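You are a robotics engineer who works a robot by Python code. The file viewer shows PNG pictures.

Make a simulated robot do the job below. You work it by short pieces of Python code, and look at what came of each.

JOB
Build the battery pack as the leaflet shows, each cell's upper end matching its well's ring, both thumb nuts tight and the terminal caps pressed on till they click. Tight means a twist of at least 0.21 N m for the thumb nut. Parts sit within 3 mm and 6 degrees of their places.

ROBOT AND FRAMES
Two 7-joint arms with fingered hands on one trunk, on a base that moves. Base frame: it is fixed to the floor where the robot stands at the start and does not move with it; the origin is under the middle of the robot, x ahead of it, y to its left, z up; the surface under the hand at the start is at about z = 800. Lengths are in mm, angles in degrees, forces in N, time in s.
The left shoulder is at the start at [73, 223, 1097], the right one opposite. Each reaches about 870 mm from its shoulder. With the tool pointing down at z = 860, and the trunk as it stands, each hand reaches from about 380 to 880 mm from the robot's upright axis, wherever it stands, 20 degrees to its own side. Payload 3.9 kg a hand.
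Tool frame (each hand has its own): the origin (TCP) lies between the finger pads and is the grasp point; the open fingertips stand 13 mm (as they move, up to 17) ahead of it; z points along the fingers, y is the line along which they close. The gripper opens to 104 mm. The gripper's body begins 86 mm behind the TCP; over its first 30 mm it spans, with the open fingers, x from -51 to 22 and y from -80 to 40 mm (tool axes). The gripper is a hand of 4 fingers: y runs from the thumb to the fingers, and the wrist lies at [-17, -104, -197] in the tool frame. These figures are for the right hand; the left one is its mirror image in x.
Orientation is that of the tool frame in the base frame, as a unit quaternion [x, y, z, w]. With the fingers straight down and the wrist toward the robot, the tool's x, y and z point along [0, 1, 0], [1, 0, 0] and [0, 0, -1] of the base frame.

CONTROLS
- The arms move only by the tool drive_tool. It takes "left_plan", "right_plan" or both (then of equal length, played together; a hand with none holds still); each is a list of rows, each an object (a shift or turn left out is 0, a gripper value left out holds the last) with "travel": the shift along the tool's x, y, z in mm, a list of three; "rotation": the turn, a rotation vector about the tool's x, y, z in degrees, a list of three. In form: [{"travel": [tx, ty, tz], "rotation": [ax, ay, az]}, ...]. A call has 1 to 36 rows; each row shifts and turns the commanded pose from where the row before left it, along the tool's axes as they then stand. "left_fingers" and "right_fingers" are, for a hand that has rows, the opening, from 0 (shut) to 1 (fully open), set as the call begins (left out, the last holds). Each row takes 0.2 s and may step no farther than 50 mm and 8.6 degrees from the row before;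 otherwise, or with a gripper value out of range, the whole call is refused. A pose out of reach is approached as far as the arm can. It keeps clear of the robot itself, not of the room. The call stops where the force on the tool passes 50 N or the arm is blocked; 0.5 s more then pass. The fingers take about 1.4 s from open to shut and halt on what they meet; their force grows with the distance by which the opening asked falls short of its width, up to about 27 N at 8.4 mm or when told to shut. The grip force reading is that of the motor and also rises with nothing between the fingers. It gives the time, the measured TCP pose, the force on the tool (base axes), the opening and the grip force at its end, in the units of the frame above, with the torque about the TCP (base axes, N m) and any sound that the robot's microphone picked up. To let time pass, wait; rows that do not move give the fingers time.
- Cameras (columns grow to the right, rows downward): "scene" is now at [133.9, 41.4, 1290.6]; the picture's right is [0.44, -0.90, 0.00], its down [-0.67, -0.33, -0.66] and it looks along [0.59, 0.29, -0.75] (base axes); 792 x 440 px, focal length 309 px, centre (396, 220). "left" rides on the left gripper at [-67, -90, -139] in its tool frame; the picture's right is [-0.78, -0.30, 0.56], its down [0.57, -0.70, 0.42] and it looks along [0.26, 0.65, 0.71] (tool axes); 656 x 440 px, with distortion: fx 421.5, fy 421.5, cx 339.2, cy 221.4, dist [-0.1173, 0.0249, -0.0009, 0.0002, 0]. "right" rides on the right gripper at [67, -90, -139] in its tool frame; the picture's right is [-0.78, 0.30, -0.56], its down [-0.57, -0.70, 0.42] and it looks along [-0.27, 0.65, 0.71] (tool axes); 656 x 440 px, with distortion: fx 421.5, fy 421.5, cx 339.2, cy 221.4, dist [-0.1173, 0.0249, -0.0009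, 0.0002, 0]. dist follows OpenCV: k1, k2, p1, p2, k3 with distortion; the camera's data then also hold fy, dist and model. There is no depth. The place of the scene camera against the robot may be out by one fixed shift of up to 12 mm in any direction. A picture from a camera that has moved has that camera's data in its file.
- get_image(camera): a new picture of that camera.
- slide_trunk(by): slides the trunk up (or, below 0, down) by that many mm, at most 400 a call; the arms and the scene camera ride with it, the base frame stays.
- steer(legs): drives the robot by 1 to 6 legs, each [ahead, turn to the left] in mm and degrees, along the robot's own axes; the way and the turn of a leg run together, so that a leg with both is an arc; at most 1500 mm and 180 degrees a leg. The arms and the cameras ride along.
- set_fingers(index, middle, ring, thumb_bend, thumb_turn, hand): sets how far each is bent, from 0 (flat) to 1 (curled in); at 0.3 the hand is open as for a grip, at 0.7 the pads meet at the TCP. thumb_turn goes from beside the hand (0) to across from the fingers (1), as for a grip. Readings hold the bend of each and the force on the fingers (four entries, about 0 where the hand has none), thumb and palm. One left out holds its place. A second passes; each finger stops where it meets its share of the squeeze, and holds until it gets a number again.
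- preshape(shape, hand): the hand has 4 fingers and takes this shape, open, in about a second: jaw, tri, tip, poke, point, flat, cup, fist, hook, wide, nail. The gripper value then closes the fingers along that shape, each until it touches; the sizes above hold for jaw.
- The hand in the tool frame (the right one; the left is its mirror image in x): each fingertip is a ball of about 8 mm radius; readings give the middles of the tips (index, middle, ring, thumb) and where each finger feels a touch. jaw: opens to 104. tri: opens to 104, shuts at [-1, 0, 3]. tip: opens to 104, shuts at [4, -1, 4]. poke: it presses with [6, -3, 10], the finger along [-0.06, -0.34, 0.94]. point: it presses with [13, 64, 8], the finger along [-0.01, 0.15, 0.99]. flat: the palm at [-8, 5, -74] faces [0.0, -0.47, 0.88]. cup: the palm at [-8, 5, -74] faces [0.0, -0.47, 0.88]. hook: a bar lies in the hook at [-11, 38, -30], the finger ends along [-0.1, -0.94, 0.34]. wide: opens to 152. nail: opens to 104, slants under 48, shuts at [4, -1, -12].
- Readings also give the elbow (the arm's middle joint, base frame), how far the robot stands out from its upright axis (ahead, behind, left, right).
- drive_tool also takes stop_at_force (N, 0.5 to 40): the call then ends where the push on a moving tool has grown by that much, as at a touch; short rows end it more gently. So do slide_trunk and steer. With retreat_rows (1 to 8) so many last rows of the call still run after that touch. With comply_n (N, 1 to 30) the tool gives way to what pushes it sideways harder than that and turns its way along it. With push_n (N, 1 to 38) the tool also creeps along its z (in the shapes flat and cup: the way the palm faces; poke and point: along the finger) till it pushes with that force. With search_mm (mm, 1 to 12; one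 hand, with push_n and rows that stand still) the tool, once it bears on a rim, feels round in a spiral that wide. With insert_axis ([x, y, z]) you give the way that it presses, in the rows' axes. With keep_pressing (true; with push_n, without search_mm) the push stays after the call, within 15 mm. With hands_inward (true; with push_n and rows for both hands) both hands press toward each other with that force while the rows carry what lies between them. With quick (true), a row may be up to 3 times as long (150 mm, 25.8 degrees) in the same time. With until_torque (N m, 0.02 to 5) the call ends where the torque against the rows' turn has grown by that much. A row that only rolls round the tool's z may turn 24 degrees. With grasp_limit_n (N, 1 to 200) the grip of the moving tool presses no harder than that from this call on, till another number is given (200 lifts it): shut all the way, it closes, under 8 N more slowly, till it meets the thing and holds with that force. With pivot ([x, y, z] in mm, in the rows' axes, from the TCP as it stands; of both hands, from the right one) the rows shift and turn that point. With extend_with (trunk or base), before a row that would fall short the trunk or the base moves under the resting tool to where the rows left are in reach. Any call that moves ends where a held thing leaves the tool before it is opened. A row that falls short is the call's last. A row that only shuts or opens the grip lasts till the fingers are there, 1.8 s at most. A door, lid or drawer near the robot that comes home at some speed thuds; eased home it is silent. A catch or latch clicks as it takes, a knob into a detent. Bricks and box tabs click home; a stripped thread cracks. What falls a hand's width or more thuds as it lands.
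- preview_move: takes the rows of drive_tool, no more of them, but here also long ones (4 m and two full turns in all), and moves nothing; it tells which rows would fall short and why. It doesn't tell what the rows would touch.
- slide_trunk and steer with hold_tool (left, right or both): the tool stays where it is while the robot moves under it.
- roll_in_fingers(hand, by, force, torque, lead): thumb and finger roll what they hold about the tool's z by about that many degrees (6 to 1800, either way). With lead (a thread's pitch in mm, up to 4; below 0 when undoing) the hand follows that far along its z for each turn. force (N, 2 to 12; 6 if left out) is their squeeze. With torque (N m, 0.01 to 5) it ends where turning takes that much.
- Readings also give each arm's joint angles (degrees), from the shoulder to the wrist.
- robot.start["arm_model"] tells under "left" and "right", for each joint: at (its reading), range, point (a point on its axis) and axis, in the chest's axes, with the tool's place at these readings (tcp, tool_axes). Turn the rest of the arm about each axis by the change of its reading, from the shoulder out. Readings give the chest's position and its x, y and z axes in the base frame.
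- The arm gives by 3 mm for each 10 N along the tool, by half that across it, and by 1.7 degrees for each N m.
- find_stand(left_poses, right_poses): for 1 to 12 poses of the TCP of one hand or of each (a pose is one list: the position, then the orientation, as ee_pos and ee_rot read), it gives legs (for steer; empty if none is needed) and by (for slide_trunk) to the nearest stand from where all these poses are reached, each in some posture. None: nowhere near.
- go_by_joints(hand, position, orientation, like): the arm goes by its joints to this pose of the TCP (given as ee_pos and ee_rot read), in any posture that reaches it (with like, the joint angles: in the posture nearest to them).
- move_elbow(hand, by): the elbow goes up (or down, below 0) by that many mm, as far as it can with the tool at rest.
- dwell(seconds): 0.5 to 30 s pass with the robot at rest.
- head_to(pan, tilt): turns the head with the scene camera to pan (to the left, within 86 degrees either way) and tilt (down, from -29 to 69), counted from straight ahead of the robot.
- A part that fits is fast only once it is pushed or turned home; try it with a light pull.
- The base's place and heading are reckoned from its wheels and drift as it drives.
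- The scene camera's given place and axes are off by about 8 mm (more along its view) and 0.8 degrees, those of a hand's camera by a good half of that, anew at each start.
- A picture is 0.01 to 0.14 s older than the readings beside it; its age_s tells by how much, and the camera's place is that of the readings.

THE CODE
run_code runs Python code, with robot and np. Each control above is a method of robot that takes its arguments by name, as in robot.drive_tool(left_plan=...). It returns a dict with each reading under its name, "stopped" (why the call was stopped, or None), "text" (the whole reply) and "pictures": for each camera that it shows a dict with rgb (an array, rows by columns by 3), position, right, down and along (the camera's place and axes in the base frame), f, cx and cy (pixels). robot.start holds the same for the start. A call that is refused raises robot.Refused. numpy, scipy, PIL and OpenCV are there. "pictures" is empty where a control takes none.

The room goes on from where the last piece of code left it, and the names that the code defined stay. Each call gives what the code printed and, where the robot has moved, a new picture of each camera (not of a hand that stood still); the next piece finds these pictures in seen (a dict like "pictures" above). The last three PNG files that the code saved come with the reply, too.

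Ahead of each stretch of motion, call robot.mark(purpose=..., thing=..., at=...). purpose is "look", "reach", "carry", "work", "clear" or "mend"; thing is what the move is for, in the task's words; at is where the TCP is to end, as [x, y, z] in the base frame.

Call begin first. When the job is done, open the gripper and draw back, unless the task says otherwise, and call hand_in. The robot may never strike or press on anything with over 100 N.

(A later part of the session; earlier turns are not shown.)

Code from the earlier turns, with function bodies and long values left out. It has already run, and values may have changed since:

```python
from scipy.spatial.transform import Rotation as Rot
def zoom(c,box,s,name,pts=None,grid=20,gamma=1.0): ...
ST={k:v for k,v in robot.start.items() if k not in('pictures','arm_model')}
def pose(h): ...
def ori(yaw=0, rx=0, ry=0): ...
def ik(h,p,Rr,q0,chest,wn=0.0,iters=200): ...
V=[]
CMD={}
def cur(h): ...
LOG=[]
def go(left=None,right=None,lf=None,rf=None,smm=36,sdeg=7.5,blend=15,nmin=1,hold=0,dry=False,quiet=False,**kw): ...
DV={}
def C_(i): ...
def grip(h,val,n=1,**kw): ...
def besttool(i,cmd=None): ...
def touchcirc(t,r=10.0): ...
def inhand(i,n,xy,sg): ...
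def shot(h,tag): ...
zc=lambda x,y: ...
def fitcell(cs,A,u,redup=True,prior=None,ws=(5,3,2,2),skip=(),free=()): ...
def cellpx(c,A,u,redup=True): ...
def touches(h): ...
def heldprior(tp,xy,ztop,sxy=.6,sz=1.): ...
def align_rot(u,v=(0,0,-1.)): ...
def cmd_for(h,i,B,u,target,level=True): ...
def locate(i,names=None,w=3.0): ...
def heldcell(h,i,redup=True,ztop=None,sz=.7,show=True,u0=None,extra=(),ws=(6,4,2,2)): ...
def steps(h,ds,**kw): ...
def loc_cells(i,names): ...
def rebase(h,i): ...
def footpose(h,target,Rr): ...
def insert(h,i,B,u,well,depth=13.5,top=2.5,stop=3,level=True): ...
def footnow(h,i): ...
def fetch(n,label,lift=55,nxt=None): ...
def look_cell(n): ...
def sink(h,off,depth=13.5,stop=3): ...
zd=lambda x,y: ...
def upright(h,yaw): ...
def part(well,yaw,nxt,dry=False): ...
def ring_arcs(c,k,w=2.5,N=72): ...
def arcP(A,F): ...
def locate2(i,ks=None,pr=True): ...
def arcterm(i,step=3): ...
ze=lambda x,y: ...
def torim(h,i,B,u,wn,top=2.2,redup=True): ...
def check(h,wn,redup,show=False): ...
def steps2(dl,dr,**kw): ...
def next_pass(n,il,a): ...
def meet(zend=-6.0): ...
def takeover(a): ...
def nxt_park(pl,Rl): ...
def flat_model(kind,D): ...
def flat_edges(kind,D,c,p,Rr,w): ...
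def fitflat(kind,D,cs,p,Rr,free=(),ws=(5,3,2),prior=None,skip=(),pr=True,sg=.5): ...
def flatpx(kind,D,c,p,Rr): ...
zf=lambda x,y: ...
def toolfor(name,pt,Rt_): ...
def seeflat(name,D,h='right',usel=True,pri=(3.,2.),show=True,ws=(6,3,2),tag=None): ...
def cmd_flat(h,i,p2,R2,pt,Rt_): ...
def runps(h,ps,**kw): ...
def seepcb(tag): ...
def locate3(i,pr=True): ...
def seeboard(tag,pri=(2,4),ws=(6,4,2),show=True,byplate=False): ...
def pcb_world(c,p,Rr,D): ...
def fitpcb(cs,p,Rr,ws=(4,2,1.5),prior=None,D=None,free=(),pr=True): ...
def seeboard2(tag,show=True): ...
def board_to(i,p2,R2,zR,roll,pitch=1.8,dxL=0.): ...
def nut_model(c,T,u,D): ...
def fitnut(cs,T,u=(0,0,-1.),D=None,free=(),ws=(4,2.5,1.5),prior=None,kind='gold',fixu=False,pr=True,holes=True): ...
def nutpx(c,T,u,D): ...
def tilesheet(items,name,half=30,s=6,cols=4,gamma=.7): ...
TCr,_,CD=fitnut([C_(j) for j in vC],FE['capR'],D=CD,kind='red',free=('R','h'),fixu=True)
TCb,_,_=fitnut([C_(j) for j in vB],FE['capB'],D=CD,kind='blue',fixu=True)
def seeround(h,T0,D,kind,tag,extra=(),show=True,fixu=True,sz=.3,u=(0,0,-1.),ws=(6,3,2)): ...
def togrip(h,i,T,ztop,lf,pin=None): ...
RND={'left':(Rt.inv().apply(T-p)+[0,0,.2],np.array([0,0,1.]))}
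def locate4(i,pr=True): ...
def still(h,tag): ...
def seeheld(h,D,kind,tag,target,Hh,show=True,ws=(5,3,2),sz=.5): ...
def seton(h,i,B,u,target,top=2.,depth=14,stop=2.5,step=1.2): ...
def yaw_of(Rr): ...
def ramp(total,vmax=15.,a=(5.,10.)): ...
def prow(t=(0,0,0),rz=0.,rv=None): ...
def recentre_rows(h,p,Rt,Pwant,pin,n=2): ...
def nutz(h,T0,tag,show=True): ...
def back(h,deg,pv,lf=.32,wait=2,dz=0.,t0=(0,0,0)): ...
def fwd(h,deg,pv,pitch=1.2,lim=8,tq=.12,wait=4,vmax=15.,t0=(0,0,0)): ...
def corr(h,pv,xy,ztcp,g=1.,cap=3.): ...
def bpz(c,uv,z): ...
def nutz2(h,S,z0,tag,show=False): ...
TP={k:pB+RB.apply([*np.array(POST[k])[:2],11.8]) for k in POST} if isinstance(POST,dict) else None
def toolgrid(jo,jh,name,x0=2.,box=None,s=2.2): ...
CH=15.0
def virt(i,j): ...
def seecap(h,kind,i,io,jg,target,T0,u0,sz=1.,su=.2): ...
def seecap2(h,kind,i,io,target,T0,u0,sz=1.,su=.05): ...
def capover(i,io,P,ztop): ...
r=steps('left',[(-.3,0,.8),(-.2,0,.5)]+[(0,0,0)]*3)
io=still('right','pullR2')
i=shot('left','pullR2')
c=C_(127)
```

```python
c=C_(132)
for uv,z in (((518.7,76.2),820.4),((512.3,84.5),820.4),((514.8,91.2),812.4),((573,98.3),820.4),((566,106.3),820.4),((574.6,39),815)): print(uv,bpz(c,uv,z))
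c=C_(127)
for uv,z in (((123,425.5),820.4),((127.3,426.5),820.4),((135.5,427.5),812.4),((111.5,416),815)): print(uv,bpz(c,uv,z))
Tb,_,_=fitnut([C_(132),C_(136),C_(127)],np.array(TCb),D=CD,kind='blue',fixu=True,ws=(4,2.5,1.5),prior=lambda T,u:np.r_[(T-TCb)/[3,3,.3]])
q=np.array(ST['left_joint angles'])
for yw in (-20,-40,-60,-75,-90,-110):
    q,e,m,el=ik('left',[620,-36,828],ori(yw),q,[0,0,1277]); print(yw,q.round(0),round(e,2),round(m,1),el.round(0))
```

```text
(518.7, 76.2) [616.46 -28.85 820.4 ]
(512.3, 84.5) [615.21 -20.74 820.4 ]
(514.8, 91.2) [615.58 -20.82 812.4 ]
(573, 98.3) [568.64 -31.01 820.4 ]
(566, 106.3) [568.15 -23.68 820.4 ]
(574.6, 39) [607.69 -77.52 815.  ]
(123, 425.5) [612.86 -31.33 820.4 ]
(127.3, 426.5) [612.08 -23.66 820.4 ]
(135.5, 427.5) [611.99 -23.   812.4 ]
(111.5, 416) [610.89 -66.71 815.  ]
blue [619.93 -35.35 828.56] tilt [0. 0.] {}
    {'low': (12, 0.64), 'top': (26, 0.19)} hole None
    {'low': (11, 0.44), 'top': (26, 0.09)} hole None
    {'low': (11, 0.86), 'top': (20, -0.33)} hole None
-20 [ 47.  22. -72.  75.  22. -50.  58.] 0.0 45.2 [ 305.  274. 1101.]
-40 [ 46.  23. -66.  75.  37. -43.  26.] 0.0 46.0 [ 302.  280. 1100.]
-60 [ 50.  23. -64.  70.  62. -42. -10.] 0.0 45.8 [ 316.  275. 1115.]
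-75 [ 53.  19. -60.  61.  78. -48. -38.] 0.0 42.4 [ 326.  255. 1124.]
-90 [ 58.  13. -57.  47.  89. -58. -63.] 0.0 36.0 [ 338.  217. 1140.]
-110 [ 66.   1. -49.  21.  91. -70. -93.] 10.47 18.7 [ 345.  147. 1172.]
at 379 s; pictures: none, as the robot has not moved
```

```python
TCb2=np.array([620.2,-36.0,827.2])
CMD['left']=None; p0,R0=pose('left')
Rg=ori(-100); hov=TCb2+[0,0,17]-Rg.apply([-3.3,-.5,0])
W=[(p0+[0,0,26],ori(-5)),(np.array([560,130,945.]),ori(-45)),(np.array([hov[0]-4,hov[1]+22,900.]),ori(-90)),(hov+[0,0,15],Rg),(hov,Rg)]
PS=go(left=W+[(hov-[0,0,17],Rg)],dry=True,sdeg=8.2)
print(robot.find_stand(left_poses=[[*map(float,hov-[0,0,17]),*map(float,Rg.as_quat())]])['text'])
q,e,m,el=ik('left',hov-[0,0,17],Rg,np.array([58,13,-57,47,89,-58,-63.]),[0,0,1276]); print(q,e,m,el)
```

```text
15 rows; left hand would fall short: row 14, 15 (row 14: joint 3 at its end (1 is at the shoulder); short by 6.0 mm and 0.0 degrees; the last pose is in reach with the trunk moved by -50.0 mm; with extend_with the robot looks for a place from which the rows are in reach)
left fingertips at the last pose, as now bent (base frame): [[614.0, -46.0, 823.0], [635.0, -37.0, 884.0], [654.0, -37.0, 891.0], [625.0, -23.0, 825.0]]
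legs: [[0.0, -45.0], [106.1, 0.0], [0.0, 45.0]]
by: -200.0
[ 66.01   0.93 -48.22  20.73  91.12 -66.24 -84.96] 2.0404991167087503 18.729140727589552 [ 344.59  148.74 1169.39]
at 379 s; pictures: scene
```

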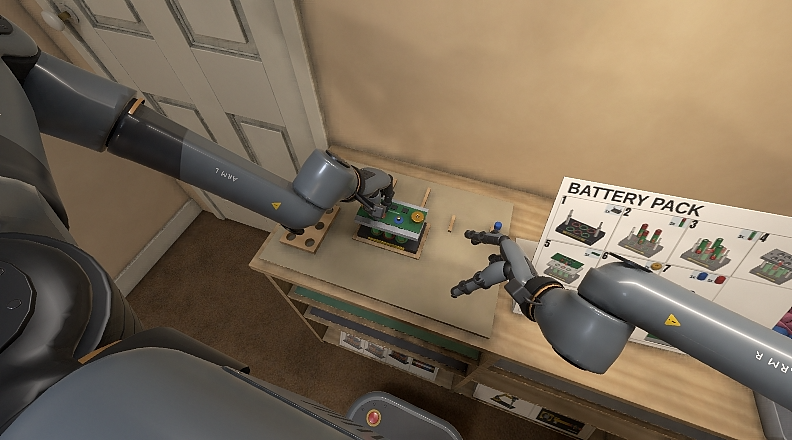

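```python
for yw in (-92,):
    Rg=ori(yw); hov=TCb2+[0,0,17]-Rg.apply([-4.2,-.6,0])
    W=[(p0+[0,0,26],ori(-5)),(np.array([560,130,945.]),ori(-42)),(np.array([hov[0]-4,hov[1]+22,900.]),ori(yw+8)),(hov+[0,0,15],Rg),(hov,Rg)]
    PS=go(left=W+[(hov+[3,-3,-20],Rg)],dry=True,sdeg=8.2)
    q,e,m,el=ik('left',hov-[0,0,17],Rg,np.array([58,13,-57,47,89,-58,-63.]),[0,0,1276]); print(q,e,m,el)
print(np.round([q[0] for q in PS['left']]))
```

```text
15 rows; every row is in reach
left fingertips at the last pose, as now bent (base frame): [[619.0, -50.0, 820.0], [639.0, -38.0, 881.0], [658.0, -36.0, 888.0], [627.0, -25.0, 822.0]]
[ 60.06  10.22 -55.85  40.33  91.71 -59.52 -68.3 ] 0.0004490814610552479 33.21528598429673 [ 342.12  200.49 1146.72]
[[495. 220. 921.]
 [503. 209. 934.]
 [516. 190. 937.]
 [530. 172. 939.]
 [544. 153. 942.]
 [557. 134. 944.]
 [569. 109. 938.]
 [580.  82. 930.]
 [591.  56. 922.]
 [602.  29. 914.]
 [613.   2. 905.]
 [622. -21. 888.]
 [624. -36. 858.]
 [626. -38. 835.]
 [627. -40. 824.]]
at 379 s; pictures: scene
```

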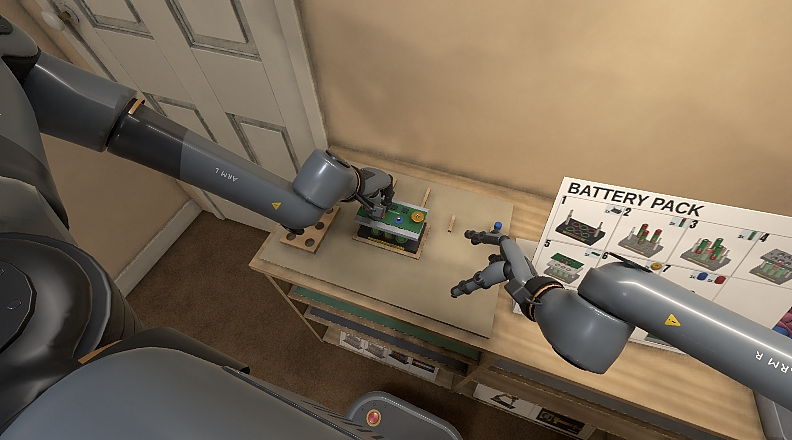

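```python
robot.mark(purpose='clear',thing='red terminal cap',at=[float(v) for v in p0+[0,0,28]])
r=grip('left',.235,n=3); CMD['left']=None; p0,R0=pose('left')
robot.mark(purpose='reach',thing='blue terminal cap',at=[float(v) for v in hov])
W[0]=(p0+[0,0,30],ori(-5))
r=go(left=W,sdeg=8.2,smm=32,blend=12,hold=1)
i,T,u=seeround('left',TCb2,CD,'blue','overBlue')
```

```text
t 380.4 stopped: None
  left [494.6, 220.9, 906.4] rot [-2.68 -0.04 -5.03] F [0.1, -0.1, 0.1] T [-0.02, 0.03, -0.01] w 24.5 gf 0.0
    tips [[-7.7, 19.0, 5.1], [11.4, -4.2, -45.8], [30.2, -7.0, -55.0], [-0.2, -21.1, 2.9]] ff [0.1, 0.0, 0.0, 0.1, 0.0, 0.0] q [77.8, 82.0, -122.0, 125.1, 7.4, -36.6, 107.8] elbow [230.4, 474.5, 1323.2]
  | left joints allow a turn about the tool's z of: [360.0, -100.0]
  chest [1.0, -1.0, 1275.9]
left 15 rows; off target [ 1.82  0.85 -1.9 ] [0.12 0.34 0.05]
t 384.1 stopped: None
  left [626.2, -35.9, 842.3] rot [ -0.35   0.11 -91.95] F [-0.6, -0.2, 0.8] T [0.01, 0.0, -0.01] w 24.5 gf 0.1
    tips [[-7.7, 19.0, 5.1], [11.4, -4.2, -45.8], [30.2, -7.0, -55.0], [-0.2, -21.1, 2.9]] ff [0.0, 0.0, 0.0, 0.0, 0.0, 0.0] q [79.2, 11.6, -137.5, 32.1, 14.7, 49.2, 75.4] elbow [367.4, 192.6, 1206.3]
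  | left joints allow a turn about the tool's z of: [0.0, -80.0]
  chest [0.3, 0.6, 1274.6]
view 165 left overBlue
 tool [625.36 -36.29 842.97] [ -0.08   0.35 -91.73]
blue [619.94 -37.52 826.92] tilt [ 0. -0.] {}
    {'low': (15, 0.27), 'top': (26, 0.13)} hole None
 top in hand [-5.3   1.44 16.07]
at 384 s; pictures: scene, left, a.png
```

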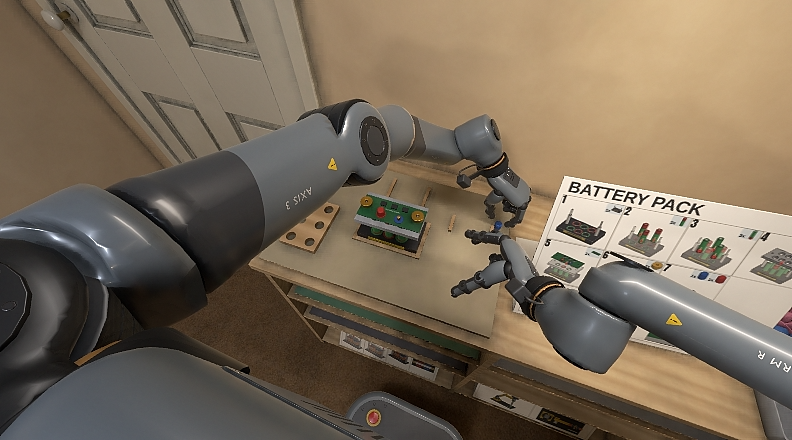

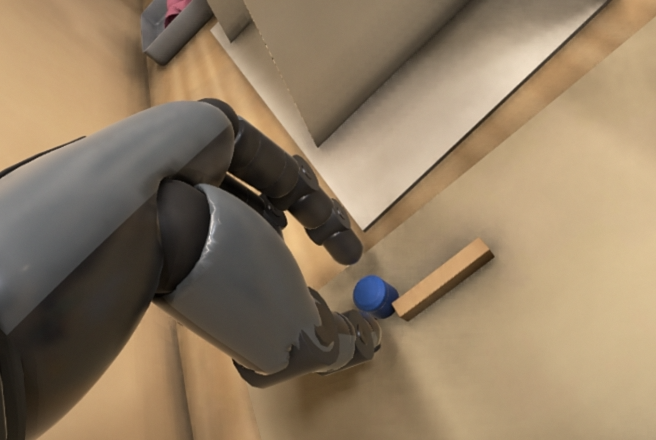

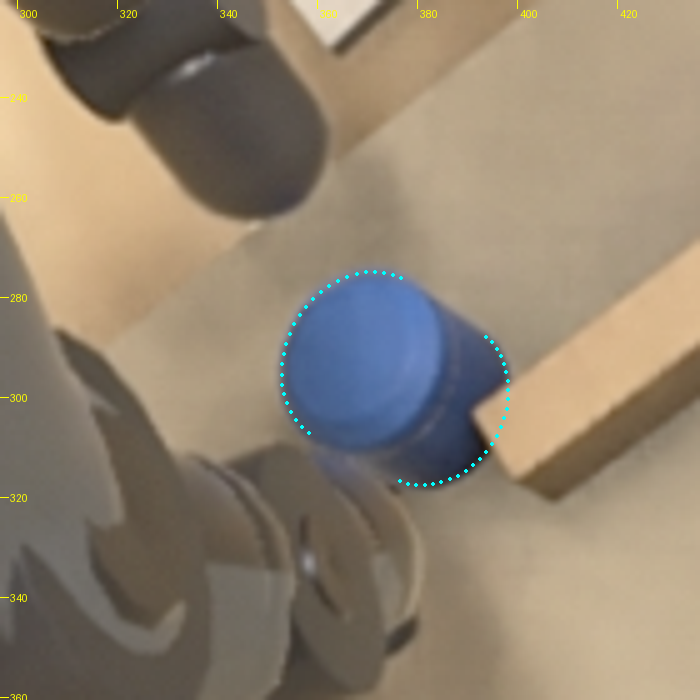

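```python
c=C_(i); k1=bpz(c,(391,302.5),820.4); k2=bpz(c,(400.5,317),820.4); print(k1-T,k2-T,bpz(c,(407.5,320.5),812.4)-T)
p,Rt=V[i]['tp']; a=Rt.inv().apply(T-p); want=np.array([-4.0,-0.6,-0.5]); pc,Rc=cur('left'); d=Rt.apply(a-want); print(d)
th=p+d+Rt.apply([-.2,-21.1,2.9]); print('thumb - slat corner',th-k2)
if th[0]-k2[0]>8.3:
    r=go(left=[(pc+np.r_[d[:2],-5],Rc),(pc+d,Rc)],smm=6,blend=3,hold=1,stop_at_force=3)
    i,T,u=seeround('left',T,CD,'blue','atBlue')
```

```text
[-5.64  7.63 -6.52] [-6.61 16.13 -6.52] [ -6.47  15.46 -14.52]
[ -1.44  -1.95 -16.57]
thumb - slat corner [11.01  4.26  3.16]
left 5 rows; off target [ 1.47 -0.8  -0.13] [0.24 0.34 0.17]
t 385.4 stopped: None
  left [624.4, -39.5, 827.5] rot [ -0.35   0.22 -91.83] F [0.3, -0.5, 0.1] T [0.0, 0.02, 0.02] w 24.5 gf 0.1
    tips [[-7.7, 19.0, 5.1], [11.4, -4.2, -45.8], [30.2, -7.0, -55.0], [-0.2, -21.1, 2.9]] ff [0.0, 0.0, 0.0, 0.0, 0.0, 0.0] q [72.5, 7.9, -131.3, 20.7, 6.0, 53.1, 77.8] elbow [352.2, 185.8, 1170.6]
  | left joints allow a turn about the tool's z of: [0.0, -80.0]
  chest [0.3, -1.2, 1274.1]
view 166 left atBlue
 tool [624.04 -39.25 827.76] [ -0.     0.32 -91.72]
blue [620.26 -37.57 826.7 ] tilt [0.01 0.  ] {}
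    {'low': (14, 0.61), 'top': (26, 0.21)} hole None
 top in hand [-3.82 -1.56  1.08]
at 385 s; pictures: scene, left, a.png
```

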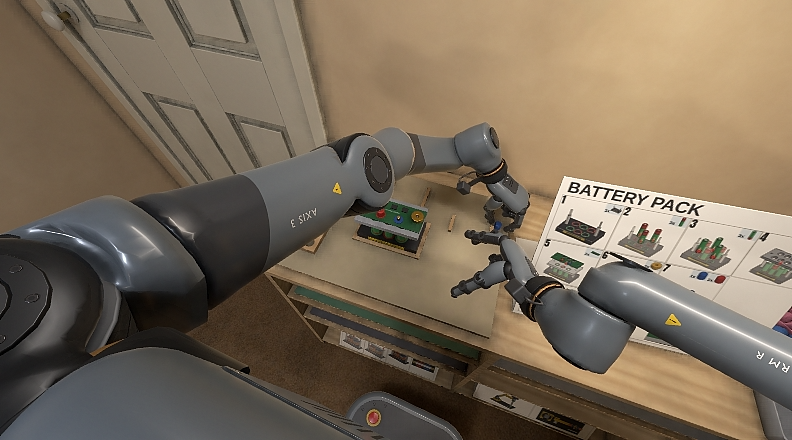

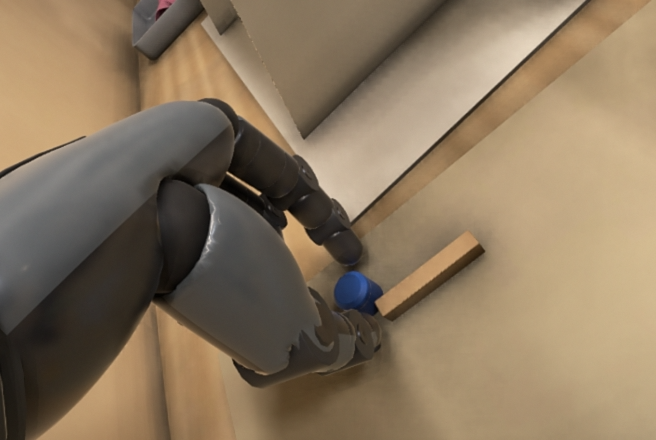

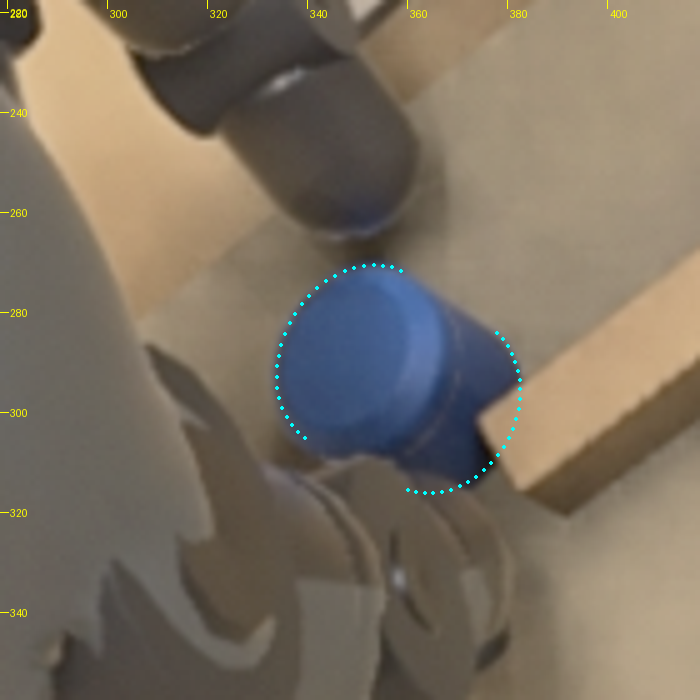

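```python
r=steps('left',[(0,.7,-1.7)])
r=grip('left',0.,n=7,grasp_limit_n=14)
i,T,u=seeround('left',T+[0,0,.2],CD,'blue','gripBlue',fixu=False); igb=i
p,Rt=V[i]['tp']; RND['left']=(Rt.inv().apply(T-p),Rt.inv().apply(u)); print(RND['left'])
```

```text
off target [ 2.07 -2.    0.07]
t 385.8 stopped: None
  left [625.0, -40.0, 826.0] rot [ -0.35   0.22 -91.83] F [0.6, 0.5, 0.2] T [-0.02, 0.01, 0.01] w 24.5 gf 0.1
    tips [[-7.7, 19.0, 5.1], [11.4, -4.2, -45.8], [30.2, -7.0, -55.0], [-0.2, -21.1, 2.9]] ff [0.0, 0.0, 0.1, 0.0, 0.1, 0.0] q [72.4, 7.9, -131.4, 20.6, 6.1, 53.0, 77.6] elbow [352.4, 181.7, 1169.2]
  | left joints allow a turn about the tool's z of: [0.0, -80.0]
  chest [0.3, -0.9, 1274.1]
t 388.0 stopped: None
  left [623.9, -39.5, 825.6] rot [ -0.35   0.22 -91.83] F [0.4, 0.2, 0.1] T [-0.02, 0.02, 0.0] w 9.2 gf 14.2
    tips [[-7.9, 10.9, 4.5], [11.3, -3.5, -56.4], [29.9, -5.5, -64.4], [1.9, -14.8, 3.4]] ff [14.5, 0.1, 0.0, 0.1, 13.8, 0.1] q [72.0, 7.4, -131.8, 19.4, 6.4, 53.5, 77.6] elbow [349.9, 183.5, 1165.3]
  | left_touch: [[-5.8, 5.8, 3.6], -, -, [-0.5, -8.6, 1.8]]
  | left joints allow a turn about the tool's z of: [0.0, -80.0]
  chest [0.2, -0.9, 1274.1]
view 167 left gripBlue
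 tool [623.59 -38.67 825.69] [  0.03   0.37 -91.79]
blue [620.7  -39.08 826.9 ] tilt [4.65 4.55] {}
    {'low': (12, -0.01), 'top': (26, 0.0)} hole None
 top in hand [-2.88  0.5  -1.2 ]
(array([-2.88,  0.5 , -1.2 ]), array([ 0.08, -0.08,  0.99]))
at 388 s; pictures: scene, left, a.png
```

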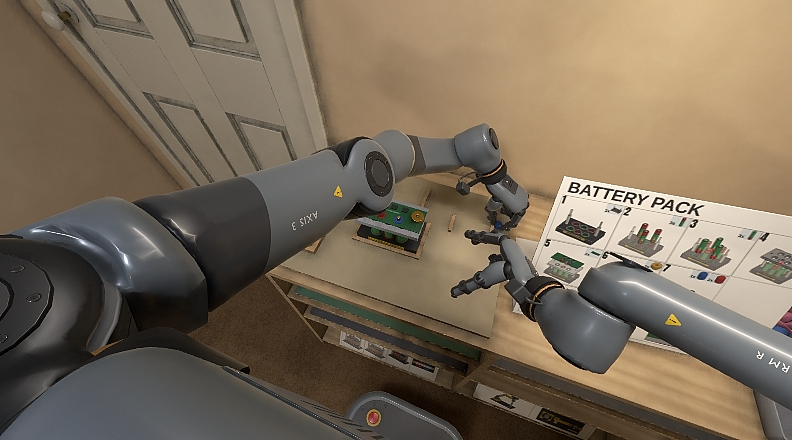

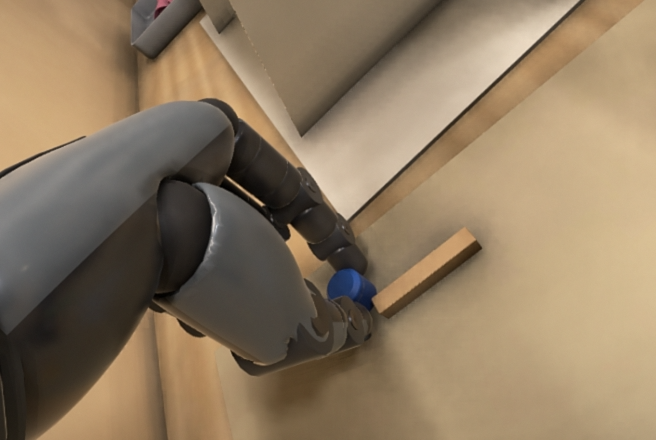

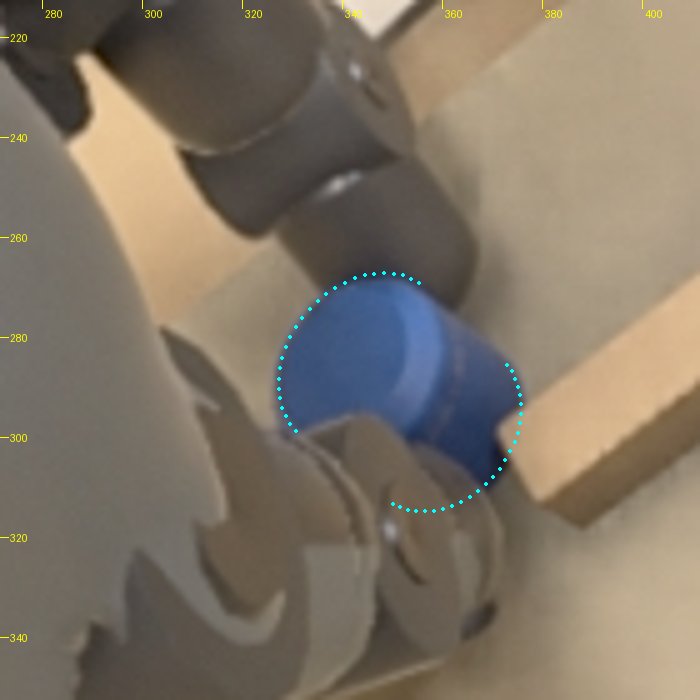

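```python
Rp=Rot.from_euler('x',-2,degrees=True)*ori(0); a=np.array([-2.7,.1,-1.2]); v=np.array([.05,-.03,1.]); v/=np.linalg.norm(v); RND['left']=(a,v)
pt=TP['blue']+[0,0,4.5]-Rp.apply(a+v*CH)
robot.mark(purpose='carry',thing='blue terminal cap',at=[float(x) for x in pt-[0,0,14]])
CMD['left']=None; p0,R0=cur('left')
r=go(left=[(p0+[2,0,24],R0),(np.array([612,10,905.]),ori(-80)),(np.array([565,100,942.]),ori(-42)),(np.array([pt[0]+6,pt[1]-8,938.]),ori(-4)),(pt,Rp)],smm=32,sdeg=8,blend=16,hold=1)
io=still('right','overTermB'); locate4(io); i=shot('left','overTermB'); locate4(i)
p,Rt=V[i]['tp']; p=p+DV[i][:3]
B,u,T=seecap2('left','blue',i,io,TP['blue'],p+Rt.apply(a),Rt.apply(v),su=.1)
```

```text
left 15 rows; off target [-0.22  0.91  1.69] [ 0.14 -0.08  0.  ]
t 391.6 stopped: None
  left [498.2, 179.8, 922.9] rot [-1.86 -0.08  0.  ] F [0.0, 0.3, 0.6] T [0.05, 0.0, -0.01] w 9.1 gf 14.1
    tips [[-7.9, 10.9, 4.5], [11.3, -3.5, -56.4], [30.6, -4.6, -65.1], [0.9, -14.8, 2.4]] ff [14.1, 0.0, 0.1, 0.1, 14.1, 0.0] q [92.2, 72.1, -133.2, 127.4, 11.6, -44.6, 120.3] elbow [275.6, 433.9, 1349.7]
  | left_touch: [[-5.8, 6.1, 3.5], -, -, [-1.8, -10.3, 2.6]]
  | left joints allow a turn about the tool's z of: [360.0, -90.0]
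  chest [-0.3, -0.4, 1277.2]
view 168 right overTermB
 by stack 42 69 [ 0.9  -0.73 -0.44 -0.09 -0.    0.01]
view 169 left overTermB
 tool [497.96 179.49 922.03] [-1.83 -0.08  0.05]
 by stack 32 60 [ 0.69  0.52 -0.4  -0.03 -0.01  0.09]
blue [498.04 176.31 923.83] tilt [-0.76  3.53] {}
    {'low': (6, -0.57), 'top': (24, -0.26)} hole None
    {'low': (26, -0.62), 'top': (26, -0.26)} hole None
 in hand [-3.77 -0.6  -2.08] [ 5.36 -0.84] | foot - target [-0.23  0.78  5.85] top z 923.8308194565361
at 392 s; pictures: scene, left, a.png, b.png
```

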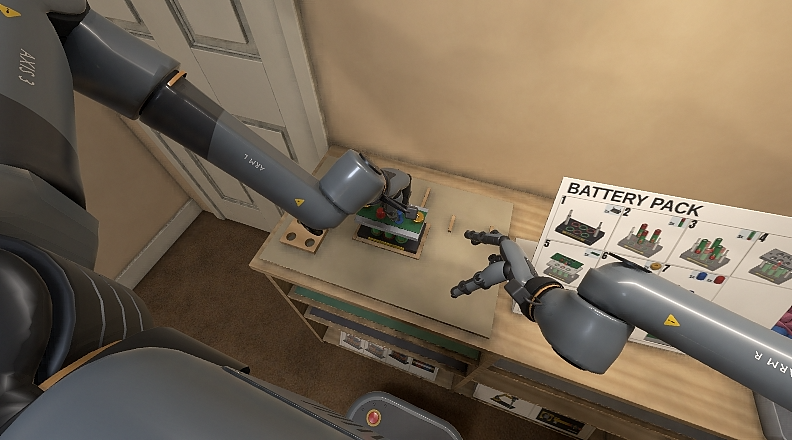

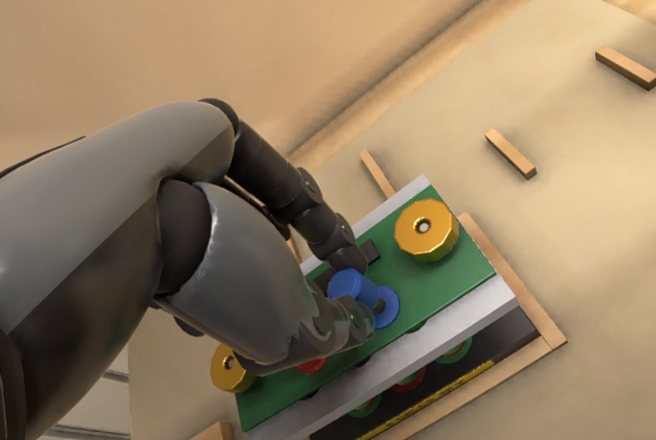

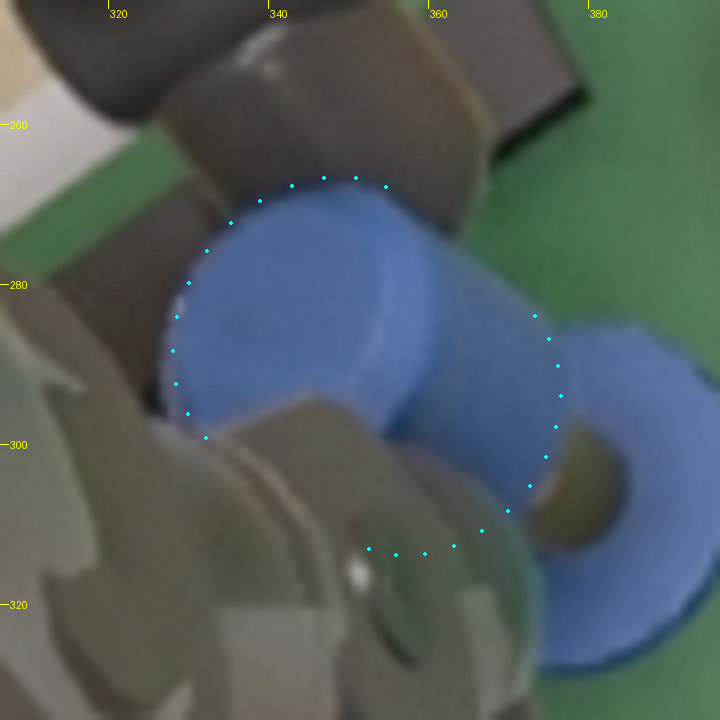

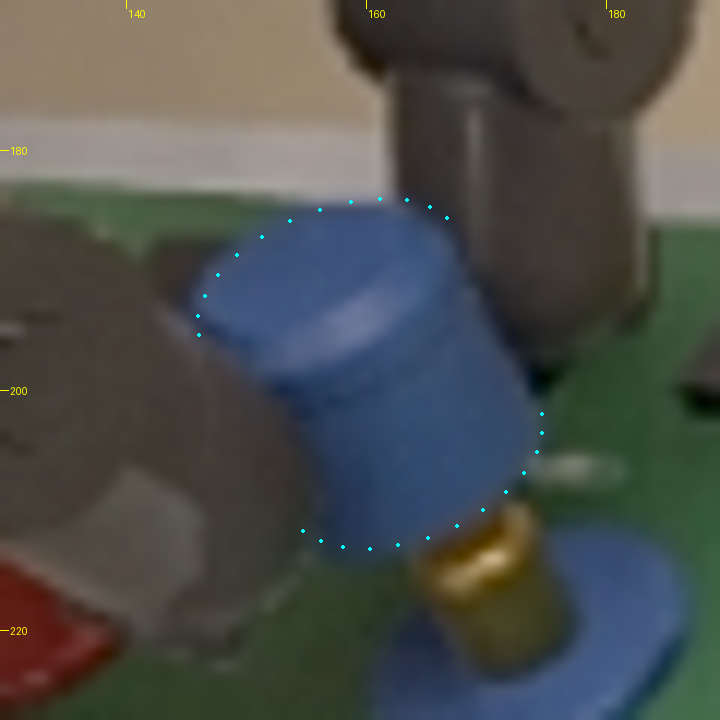

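```python
u2=u*.55+np.array([0,0,-.45]); u2/=np.linalg.norm(u2)
r=seton('left',i,B+[0,-.1,-.4],u2,TP['blue'],top=2.5,depth=9,stop=3.,step=1.0)
io=still('right','onTermB'); locate4(io); CMD['left']=None; i=shot('left','onTermB'); locate4(i)
p,Rt=V[i]['tp']; p=p+DV[i][:3]; print(p, p+Rt.apply(RND['left'][0]))
capover(i,io,TP['blue'],p[2]+1.6)
```

```text
off target [-1.28  1.23  0.52]
t 394.6 stopped: None
  left [497.3, 179.8, 907.7] rot [-3.73 -0.65  0.02] F [-0.2, 0.3, 1.2] T [-0.02, 0.01, -0.01] w 10.1 gf 14.2
    tips [[-8.0, 9.9, 4.1], [11.3, -3.5, -56.4], [30.6, -4.6, -65.1], [0.9, -14.8, 2.4]] ff [14.5, 0.0, 0.0, 0.0, 14.3, 0.0] q [82.3, 73.5, -125.3, 125.2, 8.3, -44.6, 118.6] elbow [266.2, 446.7, 1321.7]
  | left_touch: [[-6.5, 6.5, 2.6], -, -, [-2.2, -9.5, 1.8]]
  | left joints allow a turn about the tool's z of: [360.0, -90.0]
  chest [-1.1, -0.7, 1278.0]
view 170 right onTermB
 by stack 38 70 [ 0.95 -0.57 -0.47 -0.08  0.    0.01]
view 171 left onTermB
 tool [498.17 179.56 907.52] [-3.69 -0.78  0.16]
 by stack 28 54 [ 1.09 -0.07 -0.32 -0.04 -0.01  0.06]
[499.26 179.49 907.2 ] [498.64 175.86 909.51]
at 395 s; pictures: scene, left, a.png, b.png
```

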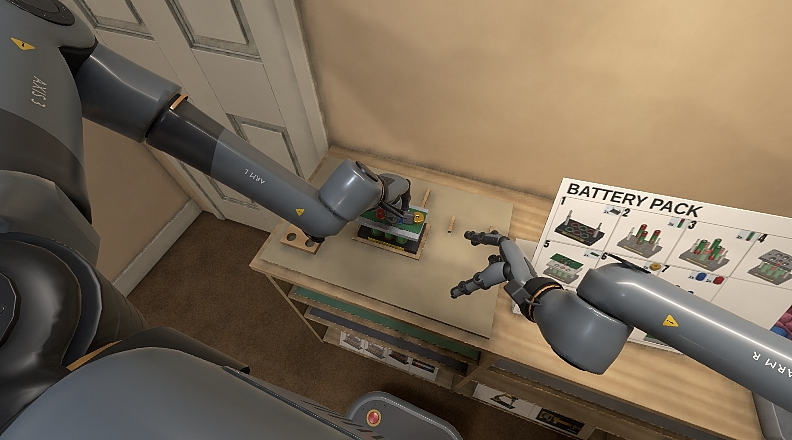

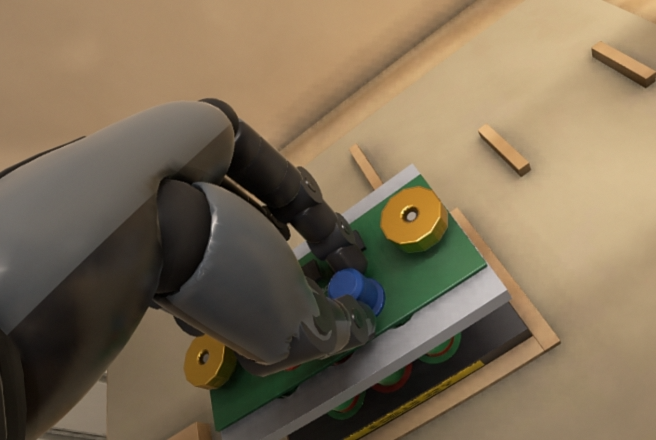

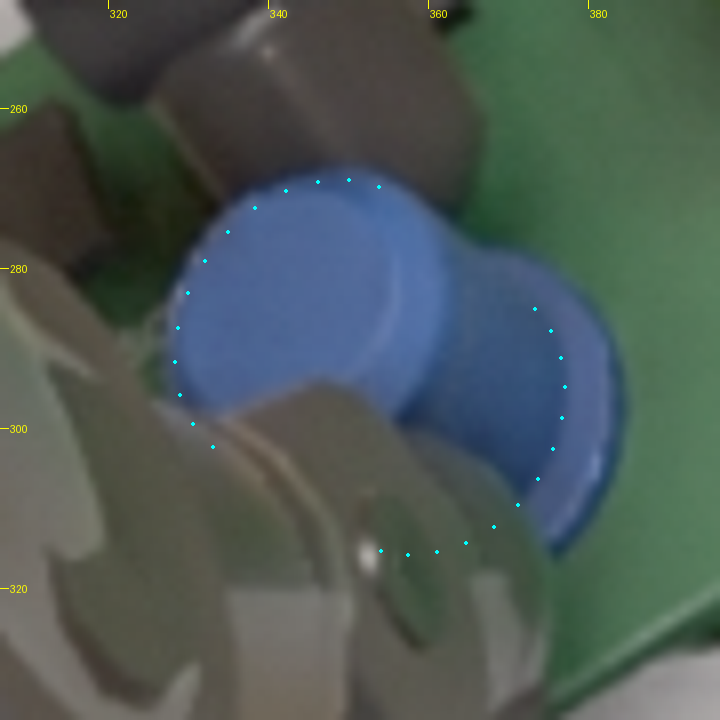

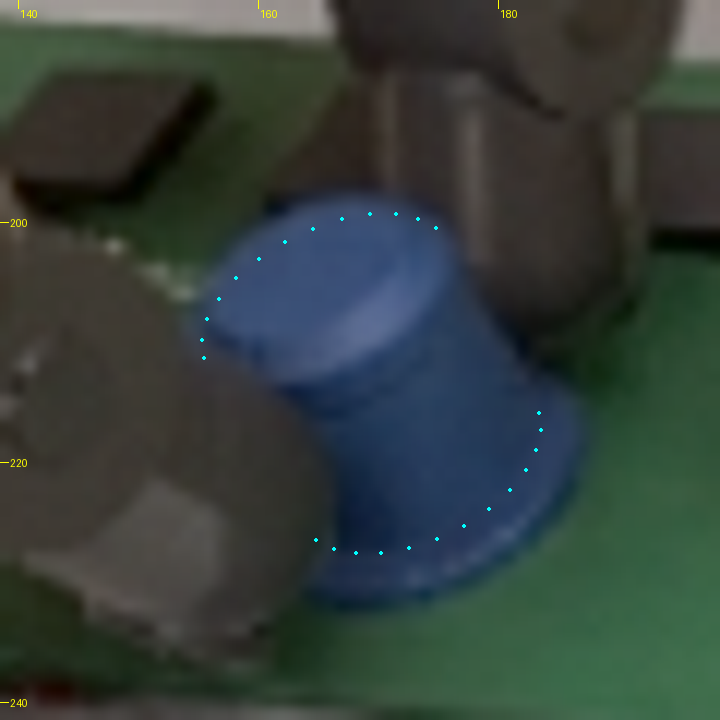

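```python
robot.mark(purpose='work',thing='blue terminal cap',at=[497.3,179.8,906])
CMD['left']=None
r=steps('left',[(0,0,0)]*2+[(0,0,-.6)]*8+[(0,0,0)],left_fingers=0.,grasp_limit_n=22,stop_at_force=16)
io=still('right','pressB'); locate4(io); i=shot('left','pressB'); locate4(i)
capover(i,io,TP['blue'],908.3)
```

```text
off target [0.8 0.3 2.5]
t 397.2 stopped: None
  left [498.1, 180.1, 905.4] rot [-3.73 -0.97 -0.05] F [-1.1, -0.9, 8.8] T [-0.06, -0.02, 0.02] w 8.7 gf 22.2
    tips [[-8.0, 9.9, 4.1], [11.3, -3.5, -56.4], [30.6, -4.6, -65.1], [-0.1, -15.8, 1.6]] ff [23.7, 0.1, 0.1, 0.1, 24.4, 0.1] q [81.7, 73.3, -125.0, 124.8, 7.7, -44.4, 118.9] elbow [265.3, 446.9, 1322.9]
  | left_touch: [[-6.8, 6.2, 4.1], -, -, [-1.3, -10.2, 2.0]]
  | left joints allow a turn about the tool's z of: [360.0, -90.0]
  chest [-0.6, -0.1, 1278.9]
view 172 right pressB
 by stack 36 70 [ 0.35 -0.65 -0.22 -0.06 -0.    0.02]
view 173 left pressB
 tool [497.65 179.89 904.9 ] [-3.66 -0.86  0.03]
 by stack 27 46 [ 1.67 -0.47  0.69 -0.04 -0.06  0.05]
at 397 s; pictures: scene, a.png, b.png
```

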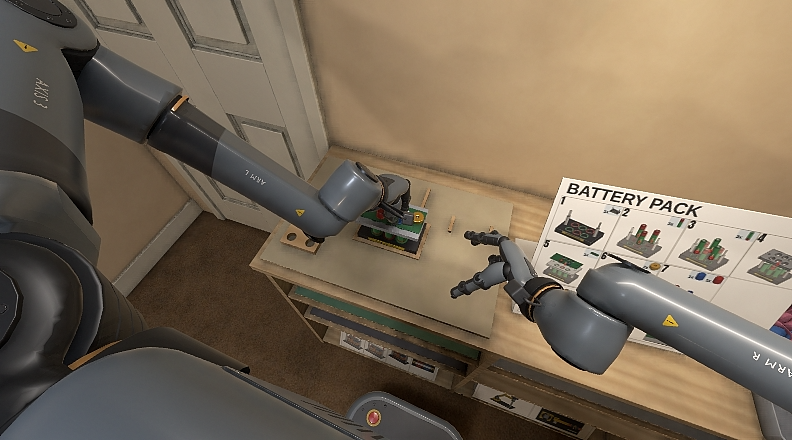

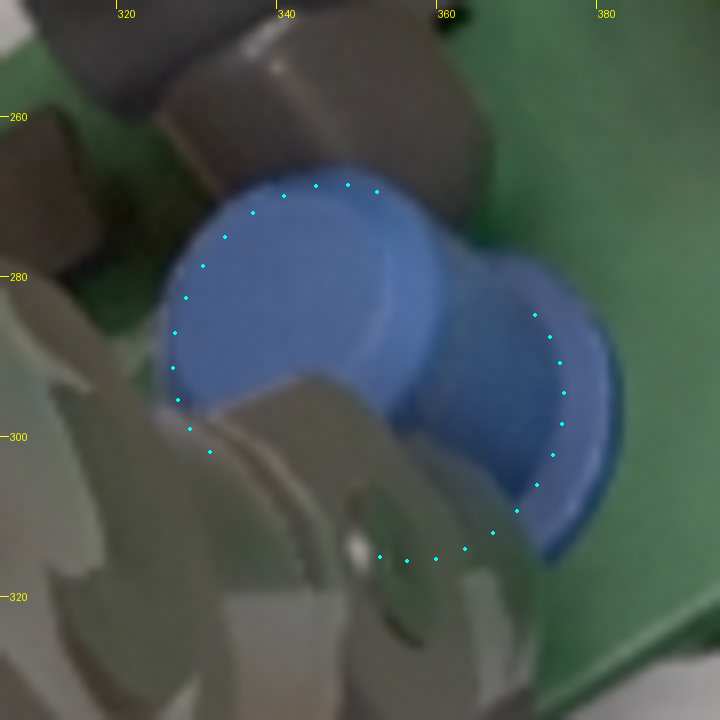

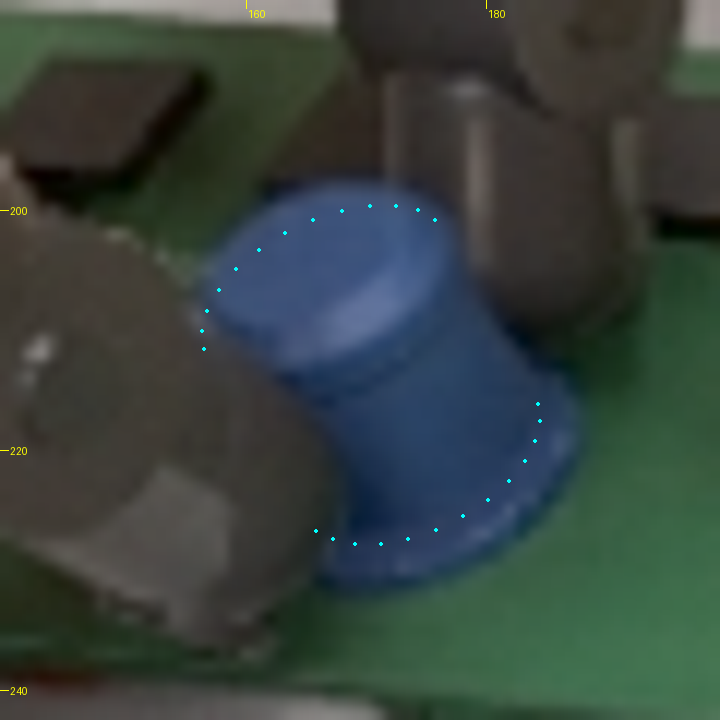

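```python
r=steps('left',[(0,0,-.6)]*5+[(0,0,0)],stop_at_force=13)
io=still('right','pressB2'); locate4(io); i=shot('left','pressB2'); locate4(i)
capover(i,io,TP['blue'],908.3)
```

```text
off target [  1.6 -10.    3. ]
t 399.1 stopped: stopped in row 6 (left hand): the held thing left the tool; the commanded pose is now the measured one
  left [498.9, 169.8, 902.9] rot [-4.21 -0.99 -0.37] F [2.9, -7.5, 1.0] T [0.05, 0.01, -0.04] w 0.1 gf 0.0
    tips [[-6.5, -8.4, 0.1], [11.0, -3.0, -46.1], [29.7, -6.9, -52.9], [1.5, 6.4, -3.2]] ff [0.0, 0.1, 0.1, 0.0, 0.1, 0.0] q [80.8, 72.3, -124.3, 124.5, 7.2, -44.8, 119.6] elbow [272.3, 444.0, 1317.3]
  | left joints allow a turn about the tool's z of: [360.0, -90.0]
  | heard: snap
  | stopped in row 6 (left hand): the held thing left the tool; the commanded pose is now the measured one
  chest [1.1, -3.0, 1278.1]
view 174 right pressB2
 by stack 20 33 [-1.31 -0.08 -1.1  -0.05  0.08  0.05]
view 175 left pressB2
 tool [498.86 170.39 902.63] [-4.03 -0.92 -0.33]
 stack hardly seen 12
at 399 s; pictures: scene, left, a.png, b.png
```

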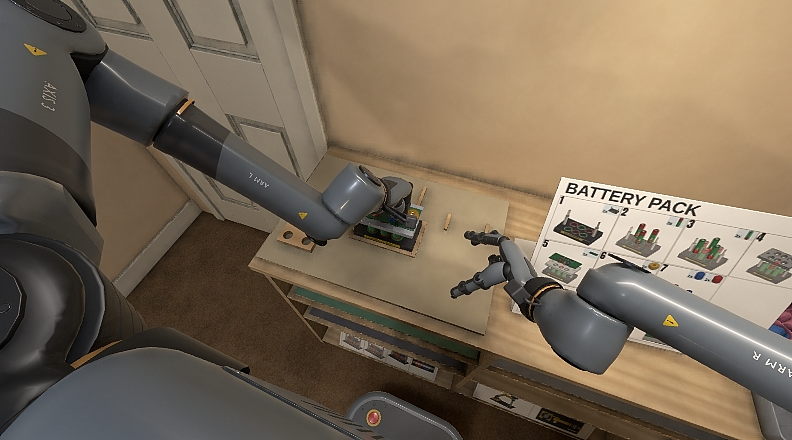

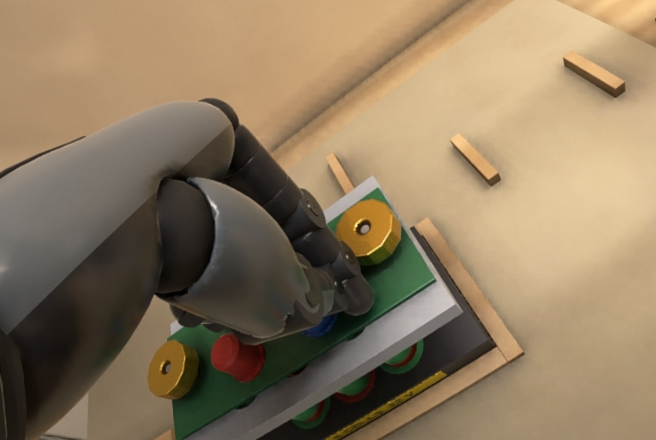

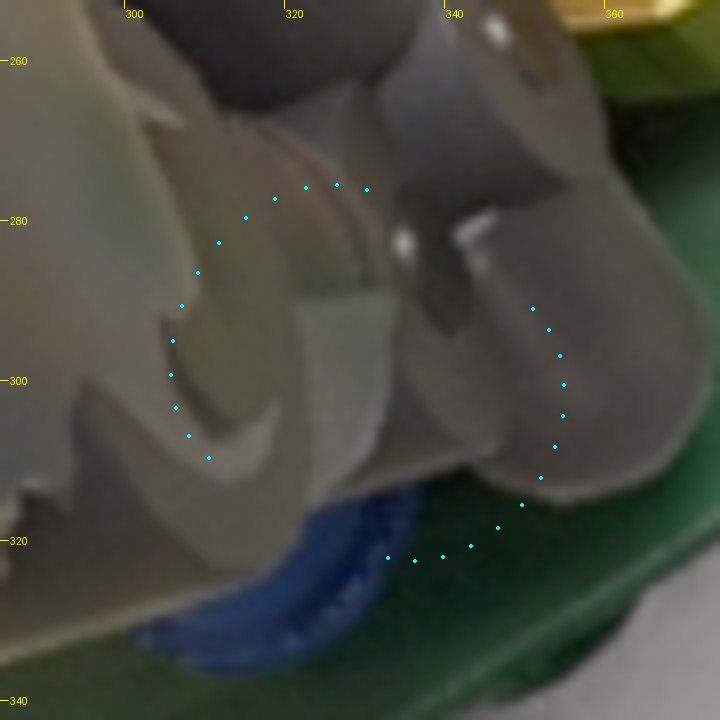

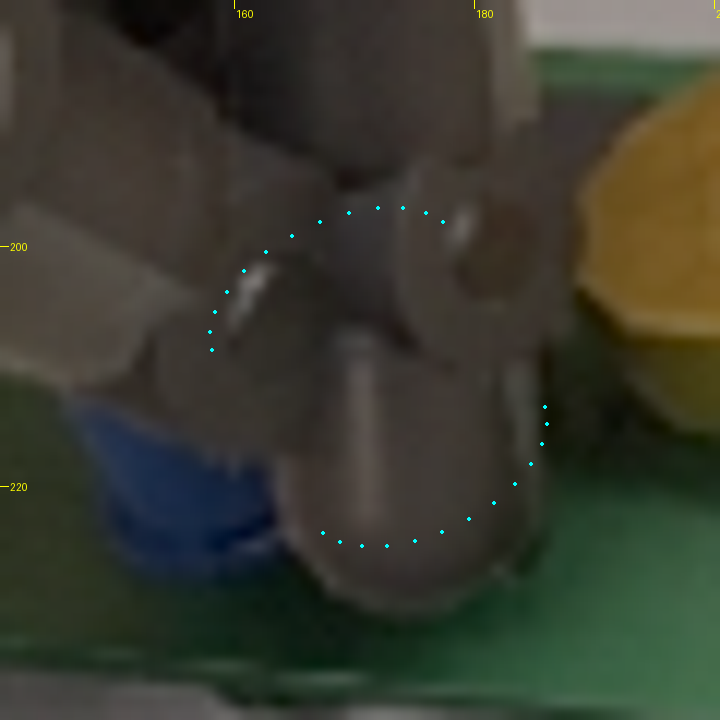

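```python
print(LOG[-1]['text'])
zoom(C_(174),(40,120,320,340),4,'a.png',gamma=.7)
zoom(C_(172),(40,120,320,340),4,'b.png',gamma=.7)
zoom(C_(175),(140,160,540,440),2.8,'c.png',gamma=.7)
```

```text
t: 399.1
left_ee_pos: [498.9, 169.8, 902.9]
left_ee_rot: [0.709, 0.704, -0.02, 0.032]
left_force: [2.9, -7.5, 1.0]
left_ft_torque: [0.05, 0.01, -0.04]
left_gripper_width: 0.1
left_gripper_force: 0.0
left_shape: tip
left_bend: [0.74, 0.93, 0.95, 0.81, 1.0]
left_finger forces: [0.0, 0.1, 0.1, 0.0, 0.1, 0.0]
left_fingertips: [[-6.5, -8.4, 0.1], [11.0, -3.0, -46.1], [29.7, -6.9, -52.9], [1.5, 6.4, -3.2]]
left_joint angles: [80.8, 72.3, -124.3, 124.5, 7.2, -44.8, 119.6]
left_elbow: [272.3, 444.0, 1317.3]
right_ee_pos: [420.5, 11.6, 948.3]
right_ee_rot: [0.653, 0.653, 0.273, -0.269]
right_force: [0.3, 0.8, 1.3]
right_ft_torque: [0.03, 0.05, 0.02]
right_gripper_width: 98.5
right_gripper_force: 0.0
right_shape: tri
right_bend: [0.32, 0.32, 0.95, 0.32, 0.98]
right_finger forces: [0.1, 0.0, 0.1, 0.1, 0.1, 0.0]
right_fingertips: [[11.6, 55.5, 4.1], [-10.7, 57.9, 4.0], [-30.1, -7.2, -54.1], [0.1, -59.0, 1.5]]
right_joint angles: [38.0, 64.1, -65.0, 128.4, -161.9, 36.1, -69.2]
right_elbow: [226.3, -457.6, 1187.3]
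left joints allow a turn about the tool's z of: [360.0, -90.0]
trunk travel left (down, up): [-731.0, 209.0]
robot x, y, heading: [-2.6, -1.2, -0.1]
stands out: [540.0, 235.0, 524.0, 520.0]
chest position: [1.1, -3.0, 1278.1]
chest axes: [[1.0, -0.0023, -0.0006], [0.0023, 1.0, 0.0014], [0.0006, -0.0014, 1.0]]
head pan, tilt: [23.0, 55.0]
heard: snap
stopped in row 6 (left hand): the held thing left the tool; the commanded pose is now the measured one
Traceback (most recent call last):
  File "code155", line 4, in <module>
    zoom(C_(175),(140,160,540,440),2.8,'c.png',gamma=.7)
    ~~~~^^^^^^^^^^^^^^^^^^^^^^^^^^^^^^^^^^^^^^^^^^^^^^^^
  File "code3", line 32, in zoom
    im=Image.fromarray(a).resize(((x1-x0)*s,(y1-y0)*s),Image.BICUBIC)
TypeError: 'float' object cannot be interpreted as an integer
at 399 s; pictures: a.png, b.png
```

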